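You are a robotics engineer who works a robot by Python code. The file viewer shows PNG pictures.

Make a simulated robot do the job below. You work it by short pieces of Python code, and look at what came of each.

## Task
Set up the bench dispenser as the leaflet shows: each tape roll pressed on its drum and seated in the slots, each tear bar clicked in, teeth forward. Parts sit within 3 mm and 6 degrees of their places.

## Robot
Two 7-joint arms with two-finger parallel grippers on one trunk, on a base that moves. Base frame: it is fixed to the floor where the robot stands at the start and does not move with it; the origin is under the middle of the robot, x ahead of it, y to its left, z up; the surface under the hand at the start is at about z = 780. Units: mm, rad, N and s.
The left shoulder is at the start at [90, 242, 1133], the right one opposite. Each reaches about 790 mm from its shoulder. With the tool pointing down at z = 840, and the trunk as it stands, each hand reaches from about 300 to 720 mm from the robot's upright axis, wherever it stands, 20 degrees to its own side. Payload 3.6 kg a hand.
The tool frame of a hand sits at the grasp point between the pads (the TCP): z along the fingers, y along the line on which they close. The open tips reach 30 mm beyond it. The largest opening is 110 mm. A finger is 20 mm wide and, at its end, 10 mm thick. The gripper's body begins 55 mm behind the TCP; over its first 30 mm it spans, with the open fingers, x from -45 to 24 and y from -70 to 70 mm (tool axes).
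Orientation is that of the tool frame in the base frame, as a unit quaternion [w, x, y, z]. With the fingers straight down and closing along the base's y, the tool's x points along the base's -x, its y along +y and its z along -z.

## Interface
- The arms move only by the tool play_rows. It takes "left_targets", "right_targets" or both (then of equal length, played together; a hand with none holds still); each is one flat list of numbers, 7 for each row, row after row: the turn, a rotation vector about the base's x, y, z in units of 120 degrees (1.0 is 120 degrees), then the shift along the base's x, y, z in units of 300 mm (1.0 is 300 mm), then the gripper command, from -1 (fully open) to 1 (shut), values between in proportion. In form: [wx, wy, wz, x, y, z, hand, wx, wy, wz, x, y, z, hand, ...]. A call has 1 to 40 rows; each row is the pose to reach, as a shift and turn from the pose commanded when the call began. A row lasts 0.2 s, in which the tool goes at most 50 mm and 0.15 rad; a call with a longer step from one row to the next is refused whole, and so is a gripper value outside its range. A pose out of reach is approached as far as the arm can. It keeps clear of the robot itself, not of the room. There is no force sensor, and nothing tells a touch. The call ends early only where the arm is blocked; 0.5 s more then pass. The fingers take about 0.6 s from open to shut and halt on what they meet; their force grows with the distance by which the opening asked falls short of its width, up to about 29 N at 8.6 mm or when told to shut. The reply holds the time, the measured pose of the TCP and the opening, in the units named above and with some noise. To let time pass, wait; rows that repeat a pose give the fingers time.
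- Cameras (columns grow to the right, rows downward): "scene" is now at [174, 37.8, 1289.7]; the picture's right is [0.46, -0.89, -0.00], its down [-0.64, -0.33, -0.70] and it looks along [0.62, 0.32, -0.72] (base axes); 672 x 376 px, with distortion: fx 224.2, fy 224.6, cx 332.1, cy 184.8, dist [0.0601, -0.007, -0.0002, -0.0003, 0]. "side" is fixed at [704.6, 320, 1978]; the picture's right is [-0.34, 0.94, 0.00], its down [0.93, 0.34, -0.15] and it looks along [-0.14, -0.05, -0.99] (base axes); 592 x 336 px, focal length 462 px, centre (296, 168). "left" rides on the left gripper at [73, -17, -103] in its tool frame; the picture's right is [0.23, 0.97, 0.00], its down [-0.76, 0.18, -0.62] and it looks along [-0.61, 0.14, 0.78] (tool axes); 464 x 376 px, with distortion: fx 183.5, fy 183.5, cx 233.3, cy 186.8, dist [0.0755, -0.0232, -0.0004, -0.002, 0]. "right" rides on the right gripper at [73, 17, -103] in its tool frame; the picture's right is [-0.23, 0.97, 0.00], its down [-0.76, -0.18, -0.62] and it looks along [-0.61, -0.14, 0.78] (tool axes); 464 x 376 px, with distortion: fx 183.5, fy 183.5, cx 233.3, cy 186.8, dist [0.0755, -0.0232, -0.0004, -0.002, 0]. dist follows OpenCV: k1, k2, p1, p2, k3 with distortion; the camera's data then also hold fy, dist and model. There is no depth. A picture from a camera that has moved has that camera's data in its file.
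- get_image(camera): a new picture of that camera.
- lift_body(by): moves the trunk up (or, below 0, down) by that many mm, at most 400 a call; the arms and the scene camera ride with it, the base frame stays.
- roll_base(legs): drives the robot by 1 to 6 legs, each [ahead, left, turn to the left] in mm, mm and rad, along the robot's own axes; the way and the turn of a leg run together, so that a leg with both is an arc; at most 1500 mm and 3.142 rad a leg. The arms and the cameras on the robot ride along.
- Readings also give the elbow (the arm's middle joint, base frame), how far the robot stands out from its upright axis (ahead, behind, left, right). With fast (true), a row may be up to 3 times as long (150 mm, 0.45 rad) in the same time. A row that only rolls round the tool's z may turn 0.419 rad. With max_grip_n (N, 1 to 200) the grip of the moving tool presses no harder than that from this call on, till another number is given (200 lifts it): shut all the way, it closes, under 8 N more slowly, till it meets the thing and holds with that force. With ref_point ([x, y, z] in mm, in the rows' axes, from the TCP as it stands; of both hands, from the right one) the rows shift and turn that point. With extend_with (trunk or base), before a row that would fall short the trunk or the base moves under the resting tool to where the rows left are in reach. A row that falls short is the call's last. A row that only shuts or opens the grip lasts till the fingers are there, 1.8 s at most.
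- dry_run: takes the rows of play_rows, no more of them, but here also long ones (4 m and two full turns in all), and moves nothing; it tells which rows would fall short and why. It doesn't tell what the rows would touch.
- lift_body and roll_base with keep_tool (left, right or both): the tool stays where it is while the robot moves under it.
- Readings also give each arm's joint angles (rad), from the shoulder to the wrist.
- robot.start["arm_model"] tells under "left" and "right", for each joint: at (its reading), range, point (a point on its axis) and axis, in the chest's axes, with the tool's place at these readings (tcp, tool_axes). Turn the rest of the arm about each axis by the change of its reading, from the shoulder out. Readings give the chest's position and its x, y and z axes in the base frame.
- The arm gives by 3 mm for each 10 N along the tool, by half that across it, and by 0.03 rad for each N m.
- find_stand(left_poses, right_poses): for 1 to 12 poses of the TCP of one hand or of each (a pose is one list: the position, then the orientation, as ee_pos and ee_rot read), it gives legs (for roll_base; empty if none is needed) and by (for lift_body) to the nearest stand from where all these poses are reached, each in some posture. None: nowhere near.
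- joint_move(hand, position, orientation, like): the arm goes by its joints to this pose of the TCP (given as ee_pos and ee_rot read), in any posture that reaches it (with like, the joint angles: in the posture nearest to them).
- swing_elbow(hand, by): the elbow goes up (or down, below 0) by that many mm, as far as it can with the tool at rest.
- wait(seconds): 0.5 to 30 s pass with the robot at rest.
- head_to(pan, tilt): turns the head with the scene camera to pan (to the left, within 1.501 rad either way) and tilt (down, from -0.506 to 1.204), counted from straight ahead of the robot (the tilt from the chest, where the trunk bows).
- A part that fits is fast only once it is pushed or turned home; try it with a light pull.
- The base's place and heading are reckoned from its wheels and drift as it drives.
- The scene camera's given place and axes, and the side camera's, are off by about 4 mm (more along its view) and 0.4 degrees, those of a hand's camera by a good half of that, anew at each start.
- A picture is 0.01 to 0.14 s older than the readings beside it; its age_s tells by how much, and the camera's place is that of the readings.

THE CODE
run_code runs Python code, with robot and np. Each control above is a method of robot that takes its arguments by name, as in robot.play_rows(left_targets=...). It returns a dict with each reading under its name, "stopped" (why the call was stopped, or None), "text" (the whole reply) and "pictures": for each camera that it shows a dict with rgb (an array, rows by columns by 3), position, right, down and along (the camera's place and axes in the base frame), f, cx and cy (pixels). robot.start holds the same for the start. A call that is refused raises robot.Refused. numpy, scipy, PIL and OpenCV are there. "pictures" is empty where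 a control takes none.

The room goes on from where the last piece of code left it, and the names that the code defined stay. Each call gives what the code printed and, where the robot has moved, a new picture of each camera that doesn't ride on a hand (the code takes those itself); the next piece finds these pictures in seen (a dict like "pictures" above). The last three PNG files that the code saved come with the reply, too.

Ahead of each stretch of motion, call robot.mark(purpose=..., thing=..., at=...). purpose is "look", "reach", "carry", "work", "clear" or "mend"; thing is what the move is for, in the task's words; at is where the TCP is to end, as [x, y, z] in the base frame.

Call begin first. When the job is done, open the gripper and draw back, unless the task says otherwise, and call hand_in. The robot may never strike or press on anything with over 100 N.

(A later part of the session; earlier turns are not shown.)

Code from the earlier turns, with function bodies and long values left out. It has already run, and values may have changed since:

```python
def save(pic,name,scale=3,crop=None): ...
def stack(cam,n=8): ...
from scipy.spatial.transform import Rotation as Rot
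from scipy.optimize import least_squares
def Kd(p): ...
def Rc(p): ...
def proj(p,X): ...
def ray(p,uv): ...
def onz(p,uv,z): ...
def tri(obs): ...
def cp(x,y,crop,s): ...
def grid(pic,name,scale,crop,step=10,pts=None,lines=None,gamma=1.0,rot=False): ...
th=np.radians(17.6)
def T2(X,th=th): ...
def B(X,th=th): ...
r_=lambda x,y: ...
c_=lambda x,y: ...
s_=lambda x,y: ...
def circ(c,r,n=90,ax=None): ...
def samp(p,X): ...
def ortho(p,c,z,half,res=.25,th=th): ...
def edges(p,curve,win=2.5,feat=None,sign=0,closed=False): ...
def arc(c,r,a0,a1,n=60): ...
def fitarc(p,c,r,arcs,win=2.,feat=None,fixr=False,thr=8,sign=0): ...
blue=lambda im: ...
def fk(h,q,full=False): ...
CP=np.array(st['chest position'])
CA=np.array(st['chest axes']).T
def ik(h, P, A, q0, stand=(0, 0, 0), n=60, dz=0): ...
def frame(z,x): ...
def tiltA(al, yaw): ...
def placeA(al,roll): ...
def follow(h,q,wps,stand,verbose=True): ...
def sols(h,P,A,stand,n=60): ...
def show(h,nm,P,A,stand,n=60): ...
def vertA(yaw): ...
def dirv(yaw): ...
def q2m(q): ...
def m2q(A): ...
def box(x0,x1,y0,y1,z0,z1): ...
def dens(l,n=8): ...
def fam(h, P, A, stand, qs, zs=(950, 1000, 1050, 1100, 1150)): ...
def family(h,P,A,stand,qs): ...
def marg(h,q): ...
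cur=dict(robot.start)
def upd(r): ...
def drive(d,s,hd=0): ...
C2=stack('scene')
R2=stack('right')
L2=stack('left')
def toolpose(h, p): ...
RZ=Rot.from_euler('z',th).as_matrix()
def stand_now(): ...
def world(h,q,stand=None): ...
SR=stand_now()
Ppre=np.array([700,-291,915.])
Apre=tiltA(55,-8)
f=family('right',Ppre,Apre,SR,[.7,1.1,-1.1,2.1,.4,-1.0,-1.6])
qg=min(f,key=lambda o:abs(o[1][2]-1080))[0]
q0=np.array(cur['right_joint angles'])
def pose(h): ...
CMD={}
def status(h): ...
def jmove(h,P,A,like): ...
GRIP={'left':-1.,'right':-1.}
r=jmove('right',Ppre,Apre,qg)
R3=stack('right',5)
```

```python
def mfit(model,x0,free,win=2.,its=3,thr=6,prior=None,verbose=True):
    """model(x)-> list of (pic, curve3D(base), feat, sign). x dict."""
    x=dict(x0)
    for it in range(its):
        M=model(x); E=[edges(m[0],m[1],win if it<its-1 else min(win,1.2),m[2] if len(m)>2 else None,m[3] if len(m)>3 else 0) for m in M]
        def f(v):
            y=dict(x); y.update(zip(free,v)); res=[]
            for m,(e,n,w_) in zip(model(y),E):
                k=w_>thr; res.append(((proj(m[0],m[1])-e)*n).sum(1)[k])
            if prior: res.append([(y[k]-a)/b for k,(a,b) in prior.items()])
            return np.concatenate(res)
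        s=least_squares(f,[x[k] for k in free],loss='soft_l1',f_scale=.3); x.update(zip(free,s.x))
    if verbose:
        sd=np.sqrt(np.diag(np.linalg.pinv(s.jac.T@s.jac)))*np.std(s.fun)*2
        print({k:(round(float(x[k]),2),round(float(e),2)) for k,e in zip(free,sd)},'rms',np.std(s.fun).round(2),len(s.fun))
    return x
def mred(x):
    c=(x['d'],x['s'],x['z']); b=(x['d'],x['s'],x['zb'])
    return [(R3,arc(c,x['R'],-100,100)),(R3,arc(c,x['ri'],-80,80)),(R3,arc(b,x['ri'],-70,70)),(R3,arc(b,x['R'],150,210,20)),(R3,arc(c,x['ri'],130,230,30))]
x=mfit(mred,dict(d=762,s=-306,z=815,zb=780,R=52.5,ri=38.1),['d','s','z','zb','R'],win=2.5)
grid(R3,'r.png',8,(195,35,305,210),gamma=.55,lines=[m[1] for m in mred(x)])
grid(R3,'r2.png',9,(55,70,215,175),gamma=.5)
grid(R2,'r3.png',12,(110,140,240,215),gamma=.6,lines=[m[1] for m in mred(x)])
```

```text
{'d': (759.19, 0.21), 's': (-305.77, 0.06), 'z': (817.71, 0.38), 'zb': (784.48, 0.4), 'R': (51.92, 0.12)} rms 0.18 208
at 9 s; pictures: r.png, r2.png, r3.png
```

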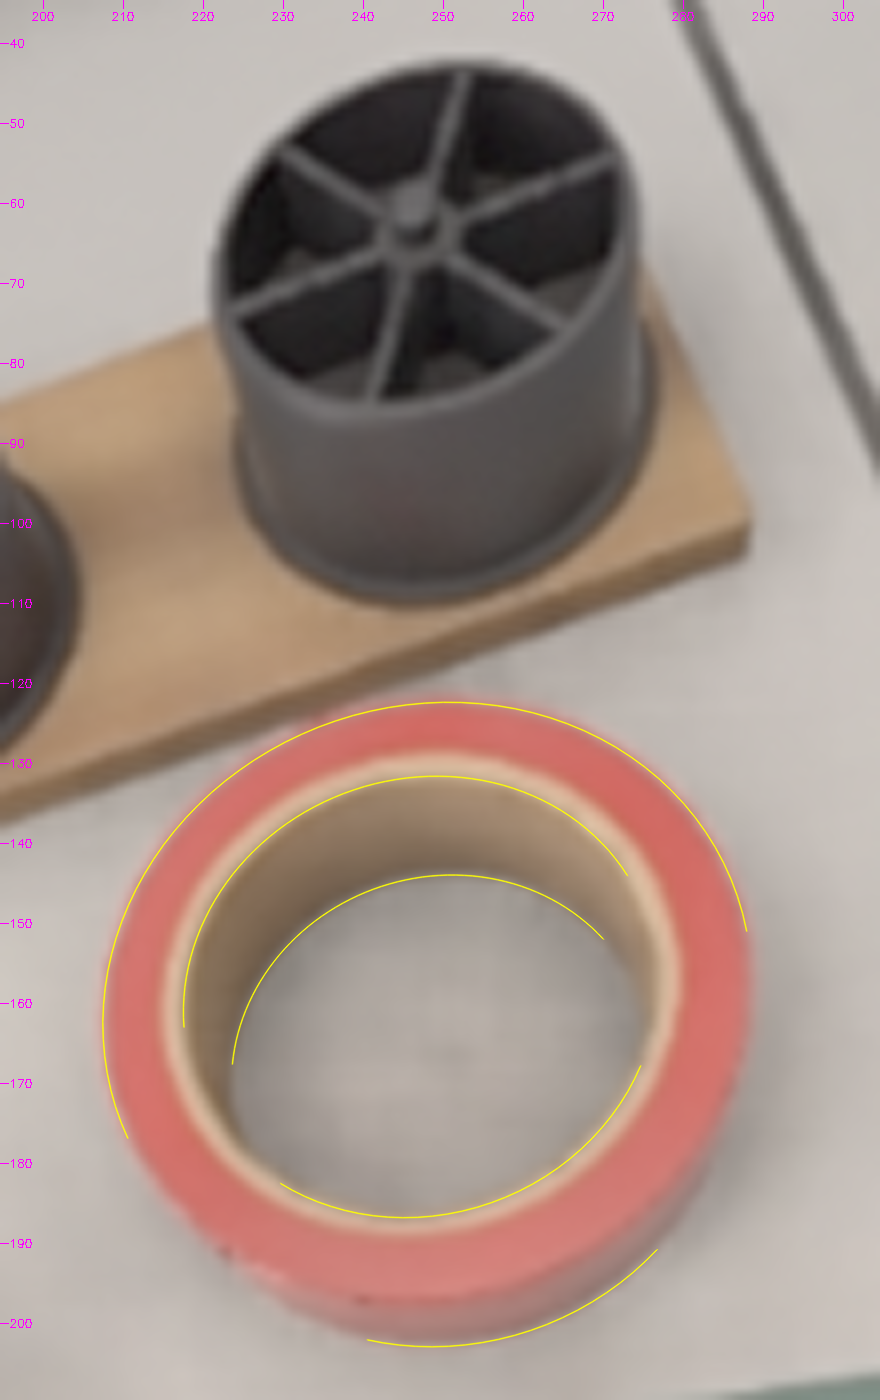

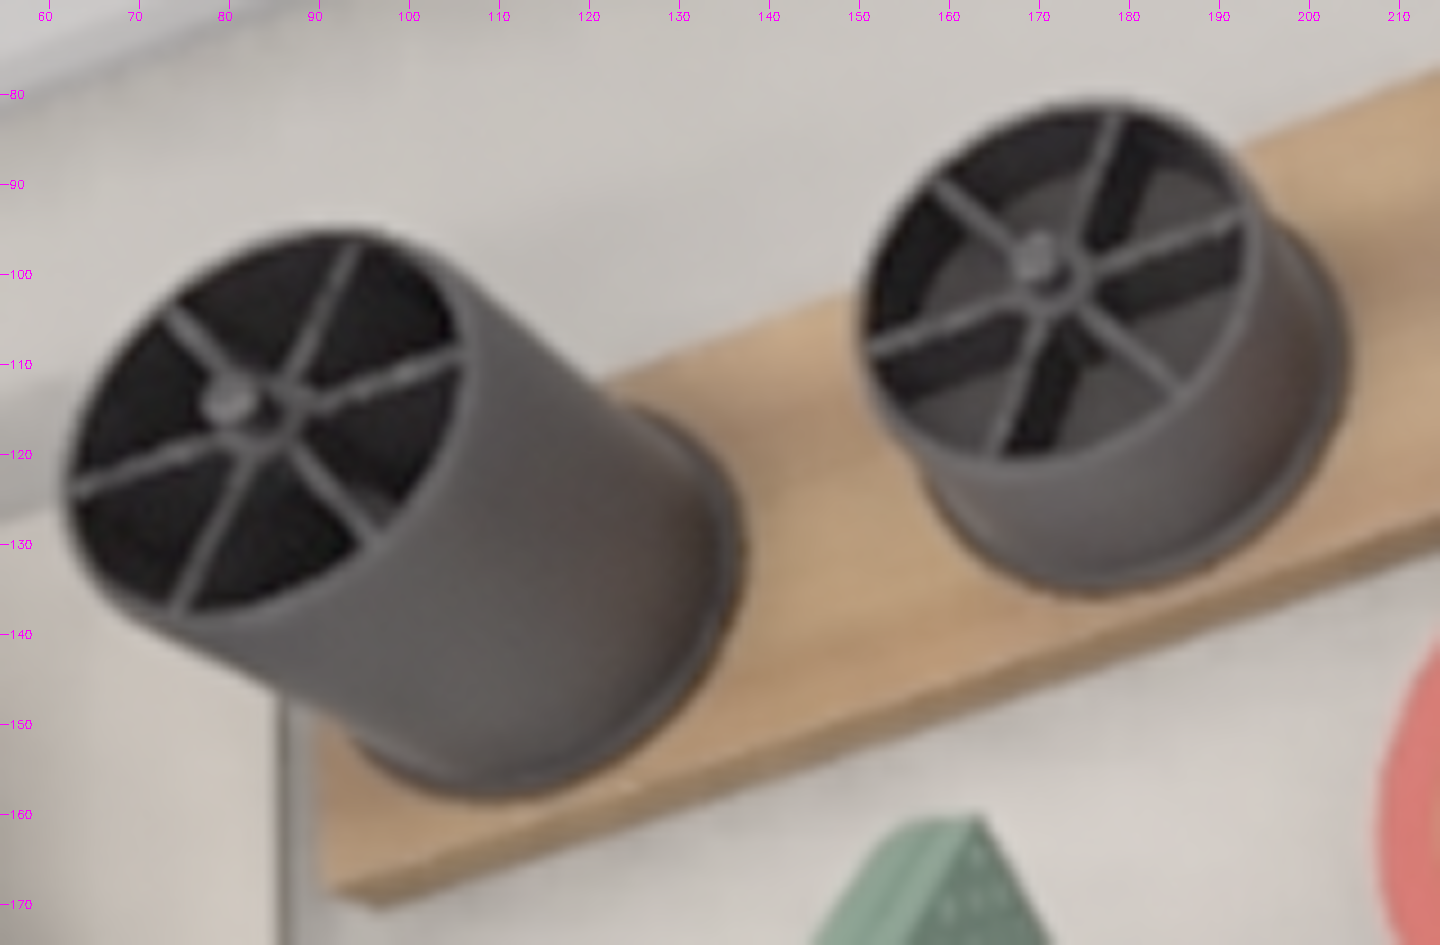

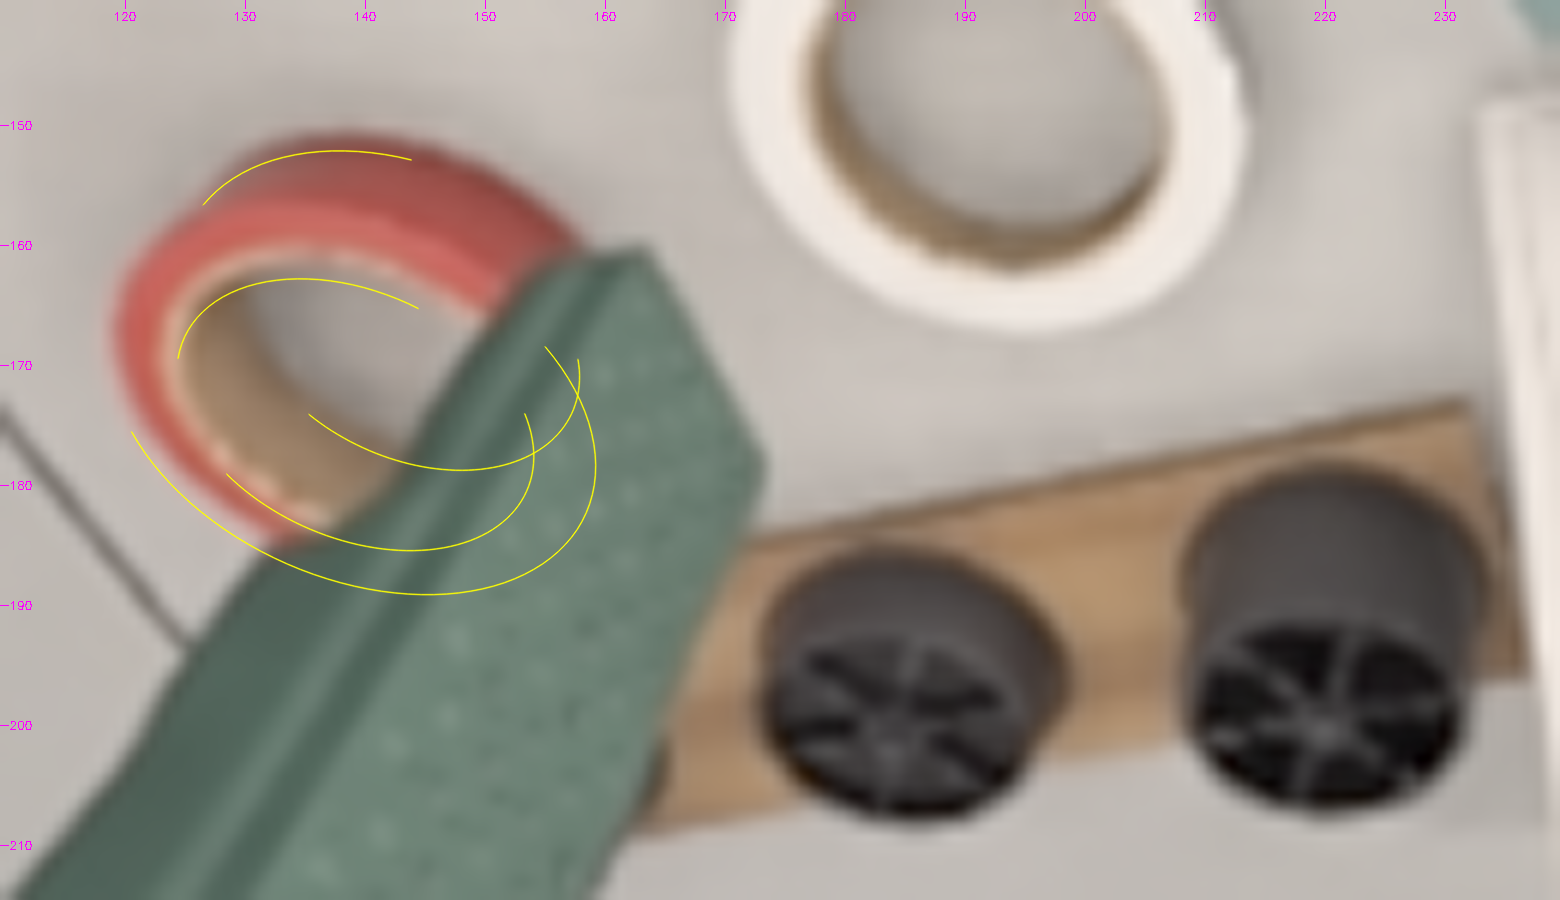

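```python
def curve(wps,blend=.5,n=40):
    P=[np.array(w_[0],float) for w_ in wps]; G=[w_[2] for w_ in wps]; R_=[Rot.from_matrix(w_[1]) for w_ in wps]
    def lerp(a,b,t): return (a[0]*(1-t)+b[0]*t, Rot.from_rotvec((b[1]*a[1].inv()).as_rotvec()*t)*a[1], a[2]*(1-t)+b[2]*t)
    W=list(zip(P,R_,G)); out=[W[0]]; last=W[0]
    for i in range(1,len(W)):
        if i<len(W)-1:
            rad=wps[i][3] if len(wps[i])>3 else 1e9
            f0=min(blend,rad/(np.linalg.norm(P[i]-P[i-1])+1e-6)); f1=min(blend,rad/(np.linalg.norm(P[i+1]-P[i])+1e-6))
            a=lerp(W[i],W[i-1],f0); b=lerp(W[i],W[i+1],f1)
            out+=[lerp(last,a,t) for t in np.linspace(0,1,n)[1:]]
            out+=[lerp(lerp(a,W[i],t),lerp(W[i],b,t),t) for t in np.linspace(0,1,n)[1:]]; last=b
        else: out+=[lerp(last,W[i],t) for t in np.linspace(0,1,n)[1:]]
    return out,lerp
def plan(h,wps,v=42,w=.135,vend=None,vstart=None,acc=.35):
    """wps: (P,A,grip[,blend radius]); returns list of (P,A,g), one per row"""
    P0,A0=CMD[h]; pts,lerp=curve([(P0,A0,GRIP[h])]+list(wps))
    ds=np.array([max(np.linalg.norm(b[0]-a[0])/v,(b[1]*a[1].inv()).magnitude()/w,1e-9) for a,b in zip(pts[:-1],pts[1:])]); s=np.r_[0,np.cumsum(ds)]; Ltot=s[-1]
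    g=np.linspace(0,Ltot,2000); sp=np.minimum(1,np.minimum(np.sqrt(2*acc*g+.04),np.sqrt(2*acc*(Ltot-g)+.02)))
    if vend: sp=np.minimum(sp,np.sqrt((vend[0]/v)**2+2*acc*np.maximum(0,Ltot-g-vend[1]/v)))
    if vstart: sp=np.minimum(sp,np.sqrt((vstart[0]/v)**2+2*acc*np.maximum(0,g-vstart[1]/v)))
    t=np.r_[0,np.cumsum(np.diff(g)/((sp[1:]+sp[:-1])/2))]; N=max(1,int(np.ceil(t[-1]))); rows=[]
    for k in range(1,N+1):
        u=np.interp(k*t[-1]/N,t,g); i=min(np.searchsorted(s,u,'right')-1,len(ds)-1); p=lerp(pts[i],pts[i+1],min(1,(u-s[i])/ds[i])); rows.append((p[0],p[1].as_matrix(),p[2]))
    return rows
def flat(h,rows):
    P0,A0=CMD[h]; o=[]
    for P,A,g in rows: o+=list(RZ@Rot.from_matrix(A@A0.T).as_rotvec()/np.radians(120))+list(RZ@(P-P0)/300)+[float(np.clip(g,-1,1))]
    return [float(x) for x in o]
def play(h,rows,quiet=False,**kw):
    for i in range(0,len(rows),40):
        rr=rows[i:i+40]; r=upd(robot.play_rows(**{h+'_targets':flat(h,rr)},**kw)); CMD[h]=(np.array(rr[-1][0],float),rr[-1][1].copy()); GRIP[h]=rr[-1][2]
        if r['stopped']: print(r['text']); break
    if not quiet: status(h)
    return r
def dry(h,rows): print(len(rows),'rows:',robot.dry_run(**{h+'_targets':flat(h,rows[:40] if len(rows)<=40 else rows[1::2]+rows[-1:])})['text'])
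def gw(wd): return 1-2*wd/110
def sim(h,rows,every=4):
    q=np.array(cur[h+'_joint angles'])
    for i,(P,A,g) in enumerate(rows):
        q,e,el=ik(h,P,A,q,stand_now())
        if i%every==every-1 or i==len(rows)-1 or e>1e-3: print(i,P.round(),round(e,3),q,el.round())
al=55; Ag=tiltA(al,-8); cen=np.array([761,-306,803.5]); Pg=cen-18*Ag[:,2]
rows=plan('right',[(Pg-55*Ag[:,2],Ag,-1,25),(Pg,Ag,-1)],v=35,vend=(12,30))
dry('right',rows); sim('right',rows)
robot.mark(purpose='reach',thing='red tape roll',at=B(Pg).tolist())
play('right',rows)
R4=stack('right',5); print(toolpose('right',R4))
grid(R4,'r.png',3,(0,0,464,300),step=20,gamma=.8)
```

```text
7 rows: every row is in reach
3 [ 719. -300.  833.] 0.0 [ 1.3   0.96 -1.64  1.94  0.47 -1.27 -1.17] [ 404. -498. 1041.]
6 [ 746. -304.  814.] 0.0 [ 1.3   0.9  -1.65  1.79  0.43 -1.16 -1.21] [ 417. -485. 1034.]
t=10.4 right P=[ 746.8  -304.46  815.  ] w=110.2 q=[ 1.29  0.91 -1.62  1.79  0.42 -1.16 -1.22] elbow=[ 415. -485. 1034.] chest z 1138.8
   err pos [ 0.4  -0.51  1.18] rot(deg) [-0.01 -0.24  0.25]
(array([  72.88,   17.13, -103.01]), [[-0.2277, 0.9738, -0.0002], [-0.7598, -0.1778, -0.6255], [-0.6091, -0.1423, 0.7802]])
at 10 s; pictures: scene, side, r.png
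```

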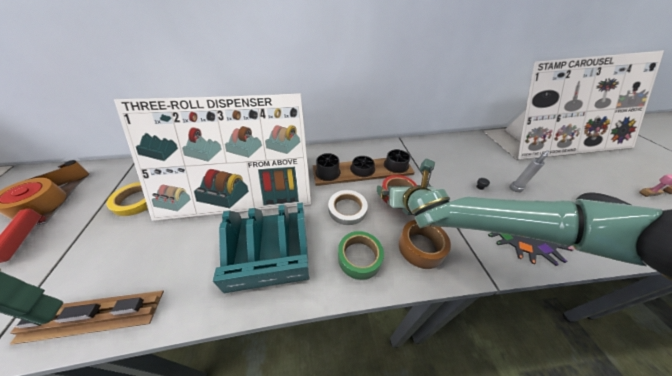

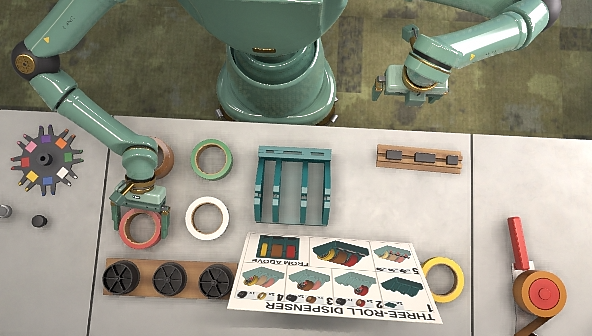

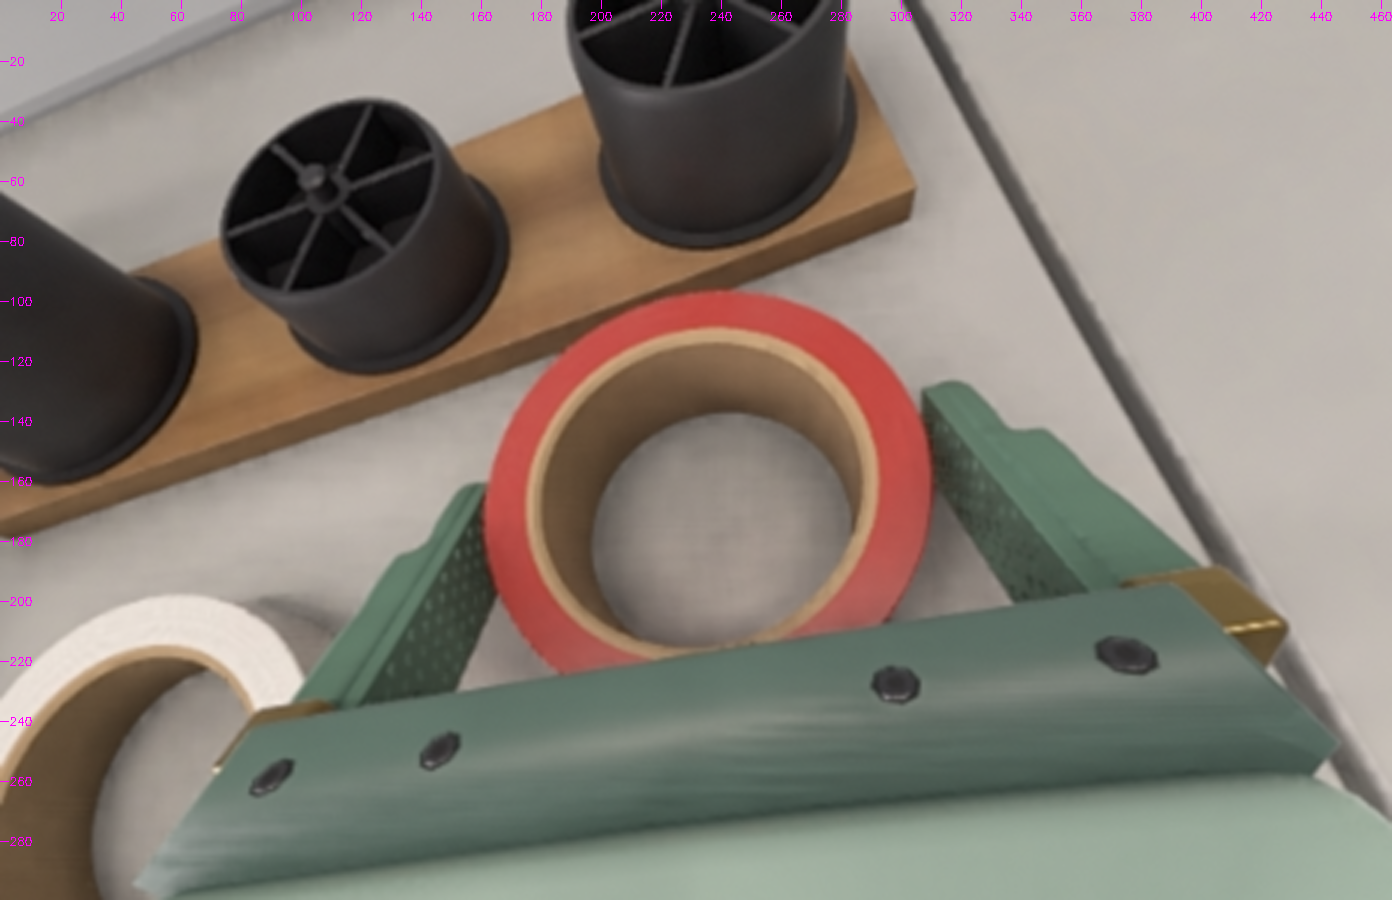

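```python
def mred(x):
    c=(x['d'],x['s'],x['z']); b=(x['d'],x['s'],x['zb'])
    M=[(R3,arc(c,x['R'],-100,100)),(R3,arc(c,x['ri'],-80,80)),(R3,arc(b,x['ri'],-70,70)),(R3,arc(b,x['R'],150,210,20)),(R3,arc(c,x['ri'],130,230,30))]
    c=(x['d']+x['dd'],x['s']+x['ds'],x['z']); b=(c[0],c[1],x['zb'])
    return M+[(R4,arc(c,x['R'],-130,120)),(R4,arc(c,x['ri'],-100,100)),(R4,arc(b,x['ri'],-90,90))]
x=mfit(mred,dict(d=760,s=-306,z=815,zb=780,R=52.5,ri=38.5,dd=0,ds=0),['d','s','z','zb','R','ri','dd','ds'],win=2.5)
x=mfit(mred,dict(x,dd=0,ds=0),['d','s','z','zb','R','ri'],win=2.)
xr=x
def facing(p,c): v=np.array(c[:2])-T2(p['position'])[:2]; return np.degrees(np.arctan2(v[1],v[0]))
def mdrum(x):
    M=[]
    for p,nm,top in [(R3,'R',1),(R3,'M',1),(R3,'L',1),(R4,'M',1),(R4,'R',0),(R4,'L',0)]:
        c=(x['d'+nm],x['s'+nm],x['z'+nm]); a=facing(p,c)
        if top: M.append((p,arc(c,x['rt'],a-80,a+80,40)))
        M.append((p,arc((c[0],c[1],x['zb']),x['rf'],a+130,a+230,40)))
    return M
xd=dict(dR=887,sR=-343,zR=829,dM=887,sM=-223,zM=816,dL=887,sL=-103,zL=842,rt=36.5,rf=41,zb=789)
xd=mfit(mdrum,xd,list(xd),win=4,its=4)
grid(R4,'r.png',6,(60,0,310,130),gamma=.5,lines=[m[1] for m in mdrum(xd) if m[0] is R4])
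grid(R3,'r2.png',6,(50,30,300,170),gamma=.5,lines=[m[1] for m in mdrum(xd) if m[0] is R3])
```

```text
{'d': (759.87, 0.23), 's': (-305.78, 0.09), 'z': (816.5, 0.49), 'zb': (783.01, 0.62), 'R': (52.39, 0.19), 'ri': (38.11, 0.14), 'dd': (-0.81, 0.12), 'ds': (-0.38, 0.1)} rms 0.25 401
{'d': (760.44, 0.29), 's': (-305.96, 0.07), 'z': (814.56, 0.58), 'zb': (780.58, 0.74), 'R': (53.11, 0.24), 'ri': (38.55, 0.17)} rms 0.31 401
{'dR': (883.86, 0.36), 'sR': (-345.45, 0.14), 'zR': (833.13, 0.35), 'dM': (884.45, 0.35), 'sM': (-226.44, 0.18), 'zM': (820.98, 0.23), 'dL': (885.59, 0.33), 'sL': (-107.53, 0.33), 'zL': (844.49, 0.3), 'rt': (35.9, 0.19), 'rf': (41.59, 0.29), 'zb': (792.4, 0.25)} rms 0.21 400
at 10 s; pictures: r.png, r2.png
```

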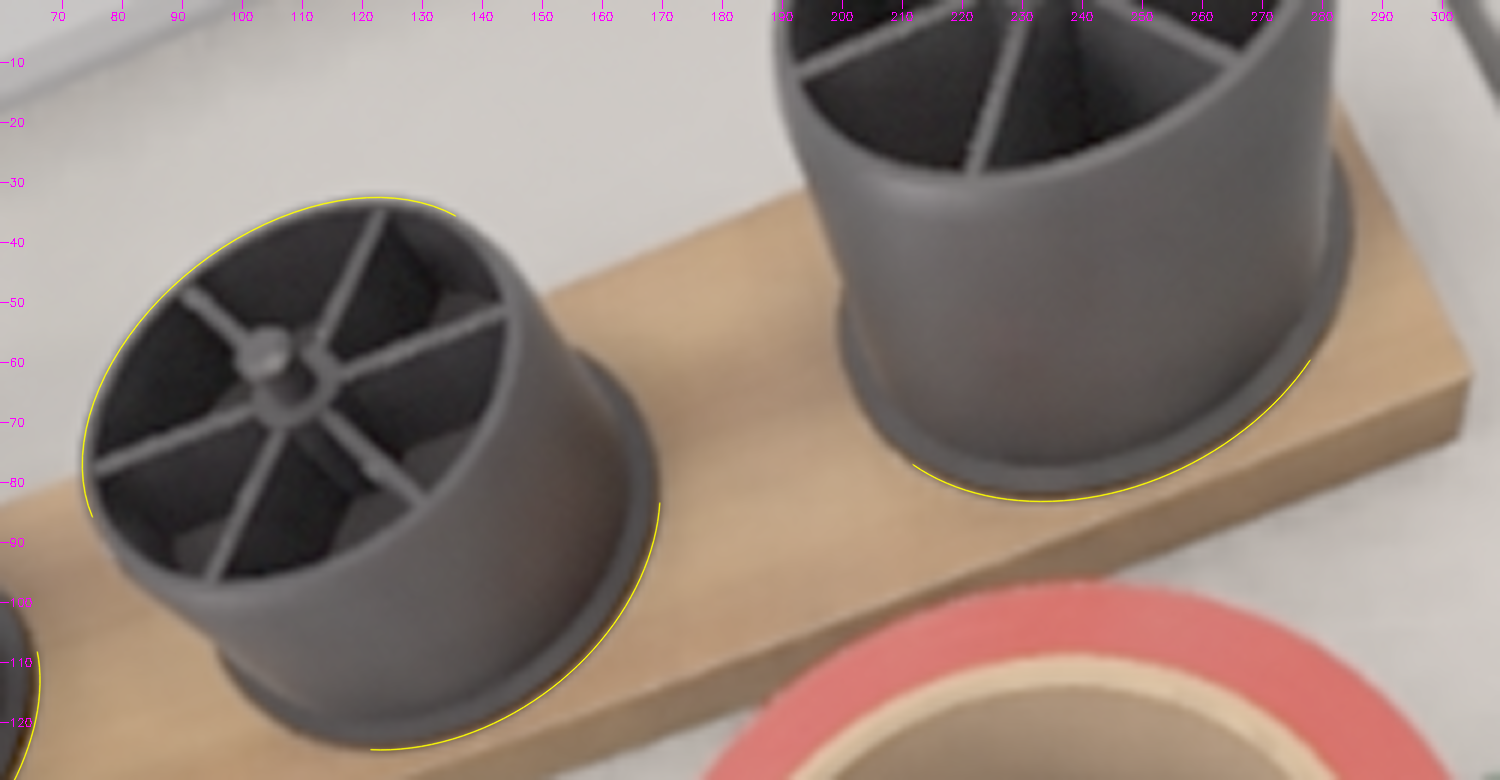

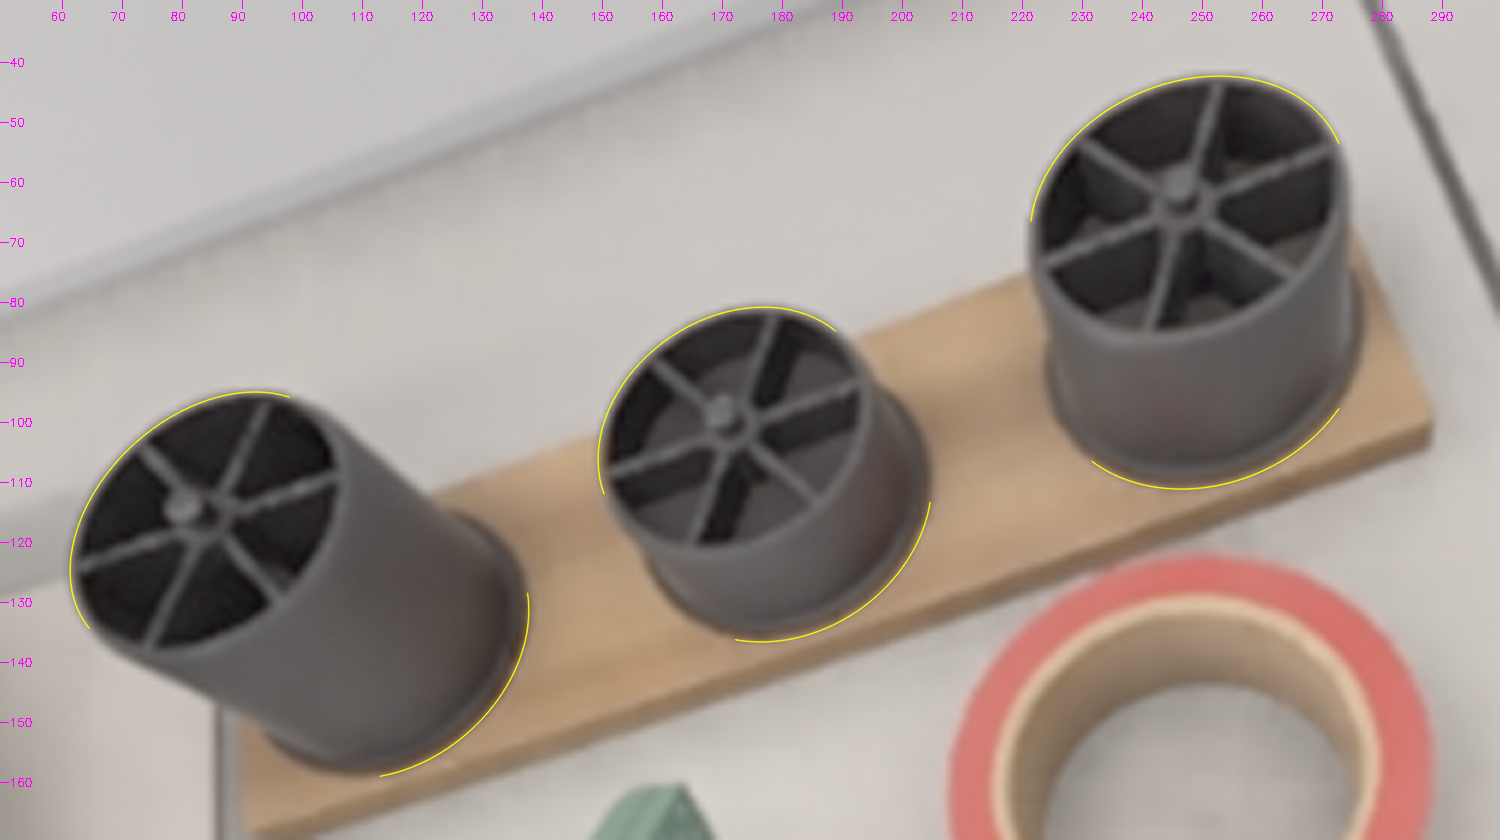

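```python
robot.mark(purpose='reach',thing='red tape roll',at=B(Pg).tolist())
play('right',[(Pg,Ag,1.0)])
R5=stack('right',4)
off=np.array([xd['dR']-xr['d'],xd['sR']-xr['s'],0])
Ph=Pg+off+[0,0,62]
rows=plan('right',[(Pg+[6,-2,74],Ag,1,30),(Ph+[-25,8,10],Ag,1),(Ph,Ag,1)],v=35)
dry('right',rows)
assert cur['right_gripper_width']>95
robot.mark(purpose='carry',thing='red tape roll onto its drum',at=B(Ph-[0,0,48]).tolist())
play('right',rows)
R6=stack('right',5); print(toolpose('right',R6))
grid(R6,'r.png',6,(130,70,350,240),step=20,gamma=.6)
```

```text
t=11.4 right P=[ 746.07 -302.45  815.6 ] w=103.6 q=[ 1.29  0.9  -1.62  1.79  0.43 -1.17 -1.22] elbow=[ 414. -485. 1032.] chest z 1138.8
   err pos [-0.33  1.5   1.78] rot(deg) [-0.2  -0.2  -0.11]
8 rows: every row is in reach
t=13.6 right P=[ 869.22 -341.2   876.  ] w=103.6 q=[ 1.5   0.74 -1.62  1.3   0.7  -0.84 -1.65] elbow=[ 465. -446. 1065.] chest z 1138.7
   err pos [-0.59  2.24  0.18] rot(deg) [-0.2  -0.2  -0.11]
(array([  72.51,   19.24, -101.84]), [[-0.2282, 0.9736, -0.0004], [-0.7597, -0.1783, -0.6254], [-0.6089, -0.1423, 0.7804]])
at 14 s; pictures: scene, side, r.png
```

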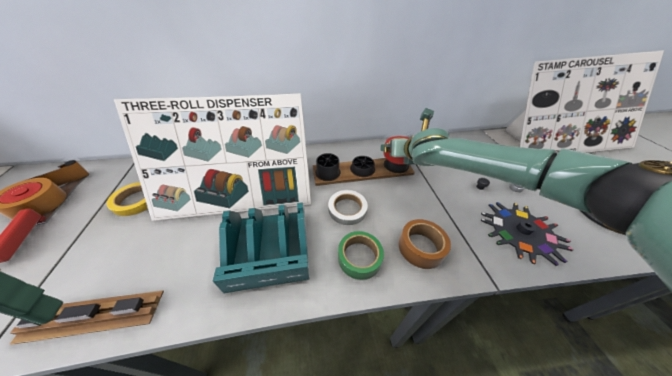

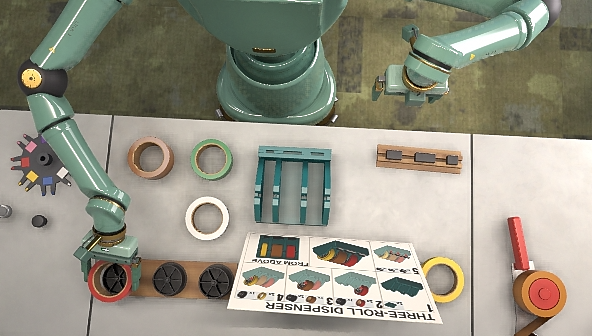

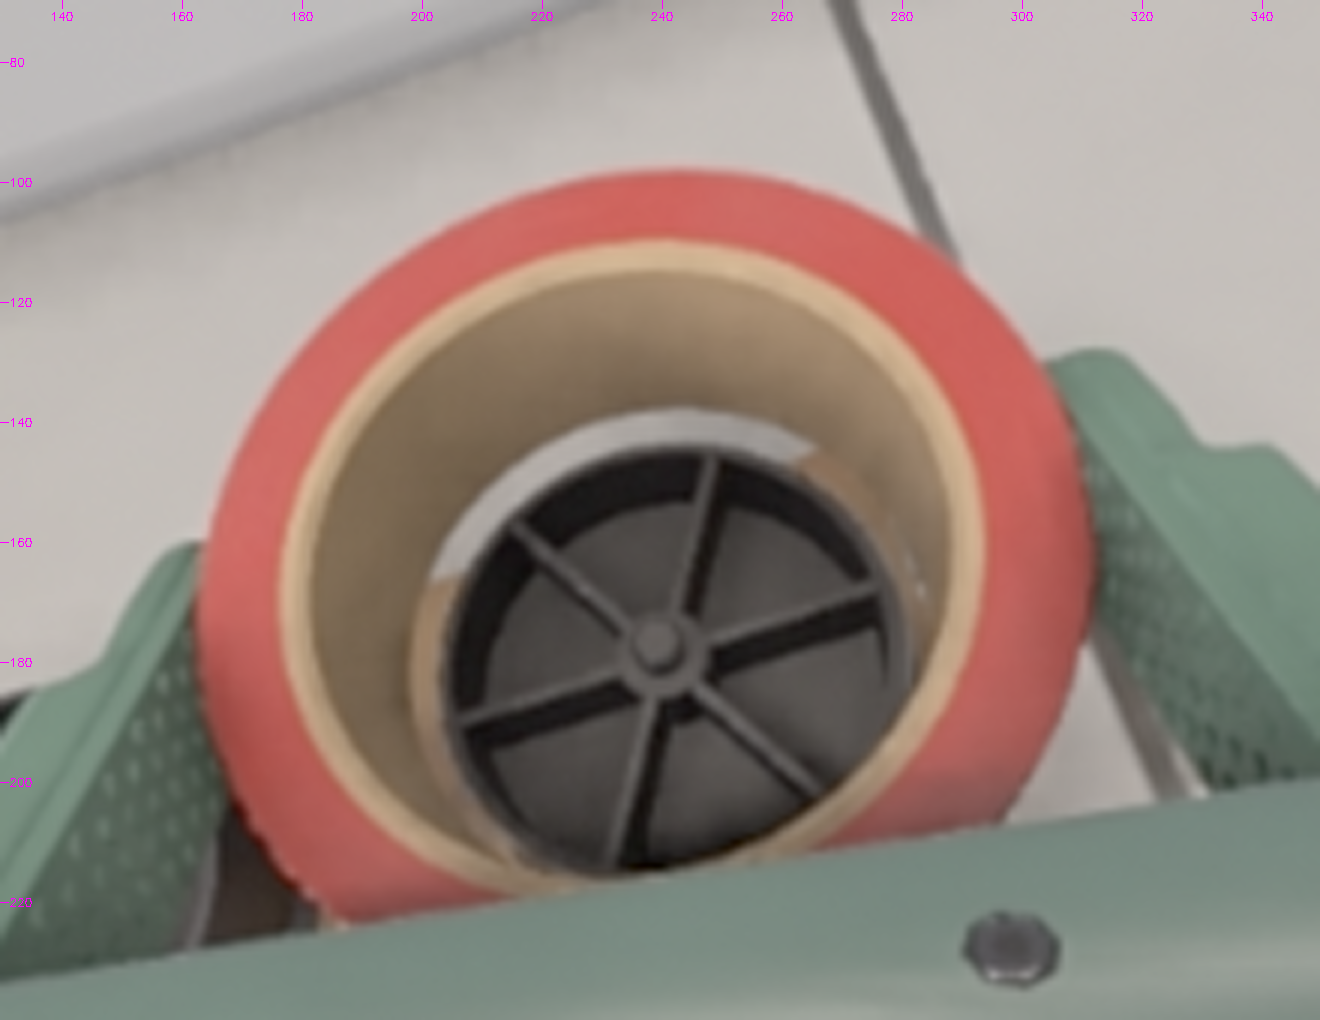

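```python
def arcax(c,r,a0,a1,tx,ty,n=50):
    t=np.radians(np.linspace(a0,a1,n)); Rm=Rot.from_rotvec(np.radians([tx,ty,0])).as_matrix()
    return B(np.array(c)+r*np.c_[np.cos(t),np.sin(t),0*t]@Rm.T)
def held(p,x,outer=(-125,115),inner=(-100,100),bot=(-85,85)):
    Rm=Rot.from_rotvec(np.radians([x['tx'],x['ty'],0])).as_matrix(); b=np.array([x['d'],x['s'],x['zb']]); c=b+Rm[:,2]*x['w']; y=x.get('yaw',0)
    sh=lambda a:(a[0]+y,a[1]+y)
    return [(p,arcax(c,x['R'],*sh(outer),x['tx'],x['ty'])),(p,arcax(c,x['ri'],*sh(inner),x['tx'],x['ty'])),(p,arcax(b,x['ri'],*sh(bot),x['tx'],x['ty']))]
def m6(x): return held(R6,x)+[(R6,arc((x['dd'],x['ds'],x['dz']),x['rt'],-100,110))]
x6=dict(d=884,s=-345,zb=844,w=34,R=52.5,ri=38.1,tx=0,ty=0,dd=884,ds=-345,dz=833,rt=35.9)
x6=mfit(m6,x6,['d','s','zb','w','R','dd','ds','rt'],win=2.5)
x6b=mfit(m6,x6,['d','s','zb','w','R','dd','ds','rt','tx','ty'],win=1.5)
print('hub',T2(onz(R6,cp(660,652,(130,70),6),833)),'pin',T2(onz(R6,cp(657,642,(130,70),6),840)))
grid(R6,'r.png',6,(130,70,350,240),step=20,gamma=.6,lines=[m[1] for m in m6(x6)])
print(T2(R6['position']))
```

```text
{'d': (881.19, 0.44), 's': (-345.96, 0.1), 'zb': (842.7, 0.64), 'w': (38.65, 0.27), 'R': (50.27, 0.29), 'dd': (882.8, 0.21), 'ds': (-345.67, 0.11), 'rt': (36.4, 0.13)} rms 0.28 158
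{'d': (877.46, 0.4), 's': (-346.43, 0.13), 'zb': (846.55, 1.15), 'w': (39.65, 1.16), 'R': (47.59, 0.2), 'dd': (882.79, 0.24), 'ds': (-345.67, 0.13), 'rt': (36.41, 0.15), 'tx': (0.34, 0.32), 'ty': (-2.81, 1.28)} rms 0.33 196
hub [ 883.49 -345.42  833.  ] pin [ 882.58 -345.8   840.  ]
[ 824.69 -353.93  993.7 ]
at 14 s; pictures: r.png
```

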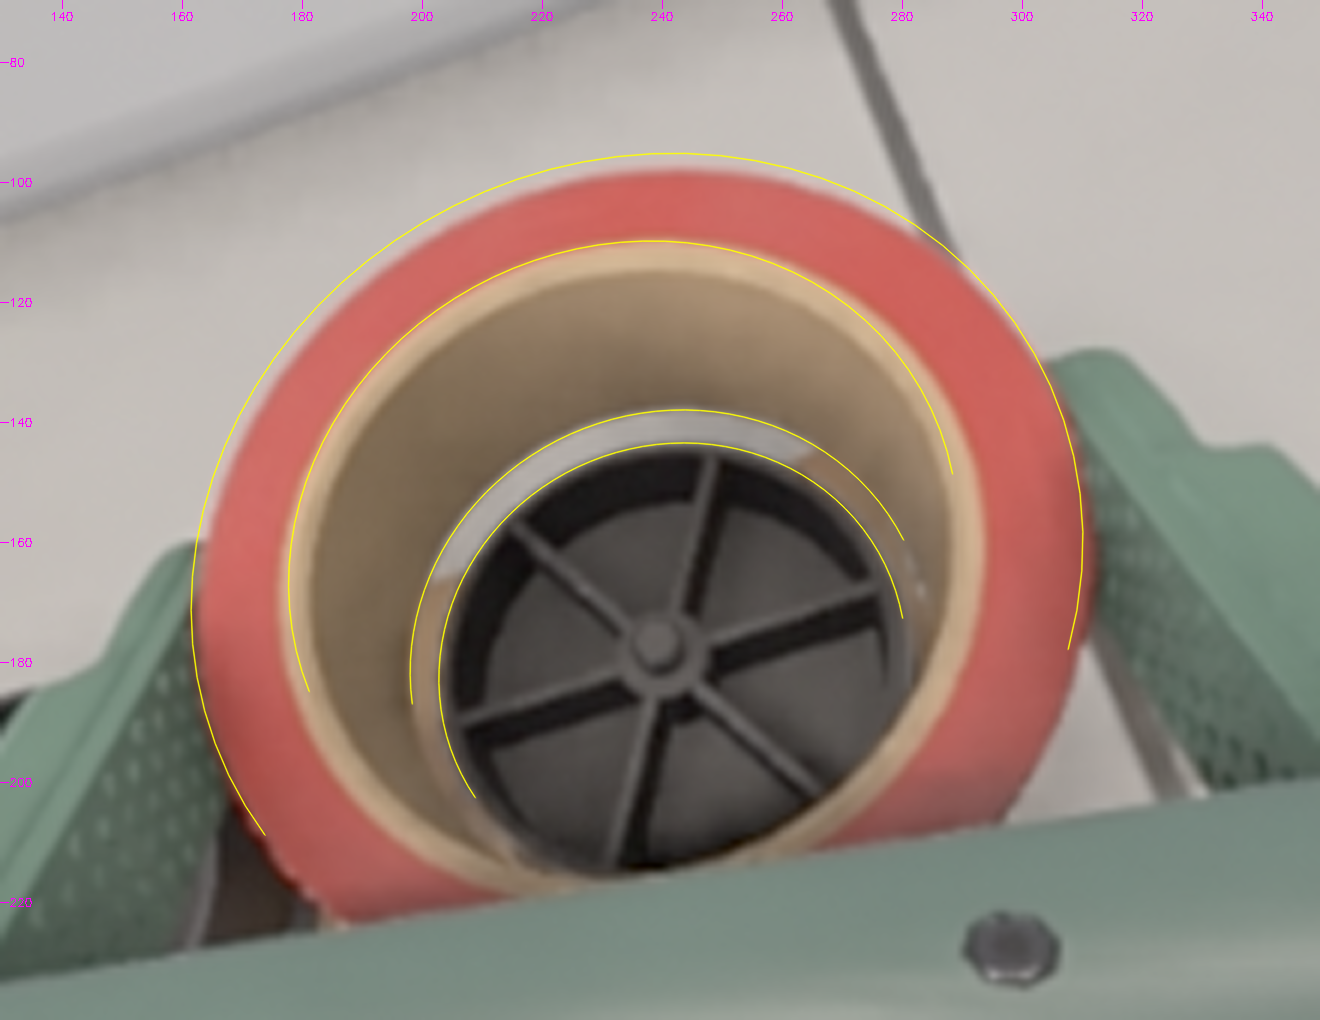

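```python
def held(p,x,outer=(-125,115),inner=(-100,100),bot=(-85,85),core=(-130,130)):
    Rm=Rot.from_rotvec(np.radians([x['tx'],x['ty'],0])).as_matrix(); b=np.array([x['d'],x['s'],x['zb']]); c=b+Rm[:,2]*x['w']; y=x.get('yaw',0)
    sh=lambda a:(a[0]+y,a[1]+y)
    return [(p,arcax(c,x['R'],*sh(outer),x['tx'],x['ty'])),(p,arcax(c,x['ri'],*sh(inner),x['tx'],x['ty'])),(p,arcax(b,x['ri'],*sh(bot),x['tx'],x['ty'])),(p,arcax(c,x['rc'],*sh(core),x['tx'],x['ty']))]
dc=T2(R6['position'])-T2(R4['position'])
x6=dict(d=759.1+dc[0],s=-306.2+dc[1]-.7,zb=783+dc[2],w=33.6,R=52.4,ri=38.1,rc=41,tx=0,ty=0,dd=883,ds=-345.6,dz=833,rt=36.2)
x6=mfit(m6,x6,['d','s','zb','w','R','rc','dd','ds','rt'],win=1.8)
x6b=mfit(m6,x6,['d','s','zb','w','R','rc','dd','ds','rt','tx','ty'],win=1.5)
grid(R6,'r.png',6,(130,70,350,240),step=20,gamma=.6,lines=[m[1] for m in m6(x6)])
```

```text
{'d': (881.94, 0.14), 's': (-345.85, 0.04), 'zb': (841.65, 0.23), 'w': (33.69, 0.14), 'R': (52.61, 0.09), 'rc': (41.98, 0.08), 'dd': (882.78, 0.14), 'ds': (-345.67, 0.07), 'rt': (36.41, 0.09)} rms 0.19 255
{'d': (881.96, 0.14), 's': (-345.84, 0.04), 'zb': (841.97, 0.25), 'w': (33.26, 0.21), 'R': (52.77, 0.1), 'rc': (42.05, 0.09), 'dd': (882.8, 0.14), 'ds': (-345.67, 0.07), 'rt': (36.41, 0.09), 'tx': (-0.03, 0.14), 'ty': (0.69, 0.27)} rms 0.19 256
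at 14 s; pictures: r.png
```

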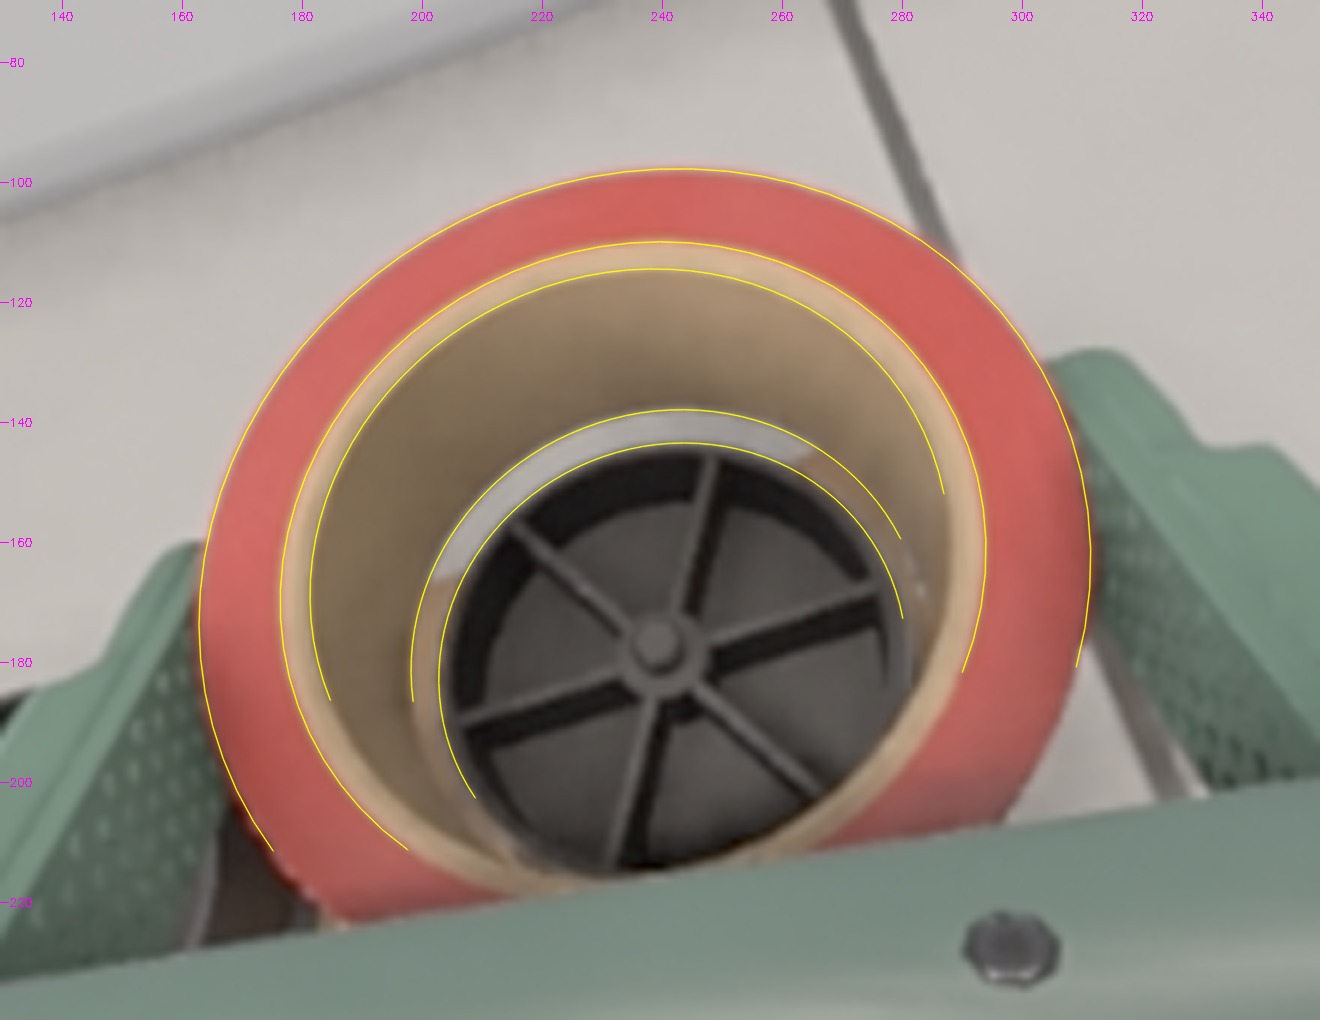

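```python
Pp=Ph+[1.0,.2,-51]
rows=plan('right',[(Ph+[1.0,.2,-5],Ag,1),(Pp,Ag,1)],v=7)
robot.mark(purpose='work',thing='red tape roll pressed on its drum',at=B(Pp).tolist())
play('right',rows)
R7=stack('right',5); print(toolpose('right',R7),T2(R7['position'])-T2(R6['position']))
grid(R7,'r.png',6,(130,70,350,240),step=20,gamma=.6)
C3=stack('scene',4); grid(C3,'c1.png',14,(365,130,440,190),gamma=.6)
```

```text
t=15.8 right P=[ 870.12 -342.32  829.  ] w=103.6 q=[ 1.41  0.68 -1.61  1.18  0.58 -0.75 -1.61] elbow=[ 473. -429. 1044.] chest z 1136.9
   err pos [-0.69  0.91  4.18] rot(deg) [-0.23 -0.3  -0.11]
(array([  74.41,   16.66, -102.74]), [[-0.2286, 0.9735, -0.0], [-0.7604, -0.1787, -0.6244], [-0.6078, -0.1427, 0.7811]]) [  1.4    1.44 -45.  ]
at 16 s; pictures: scene, side, r.png, c1.png
```

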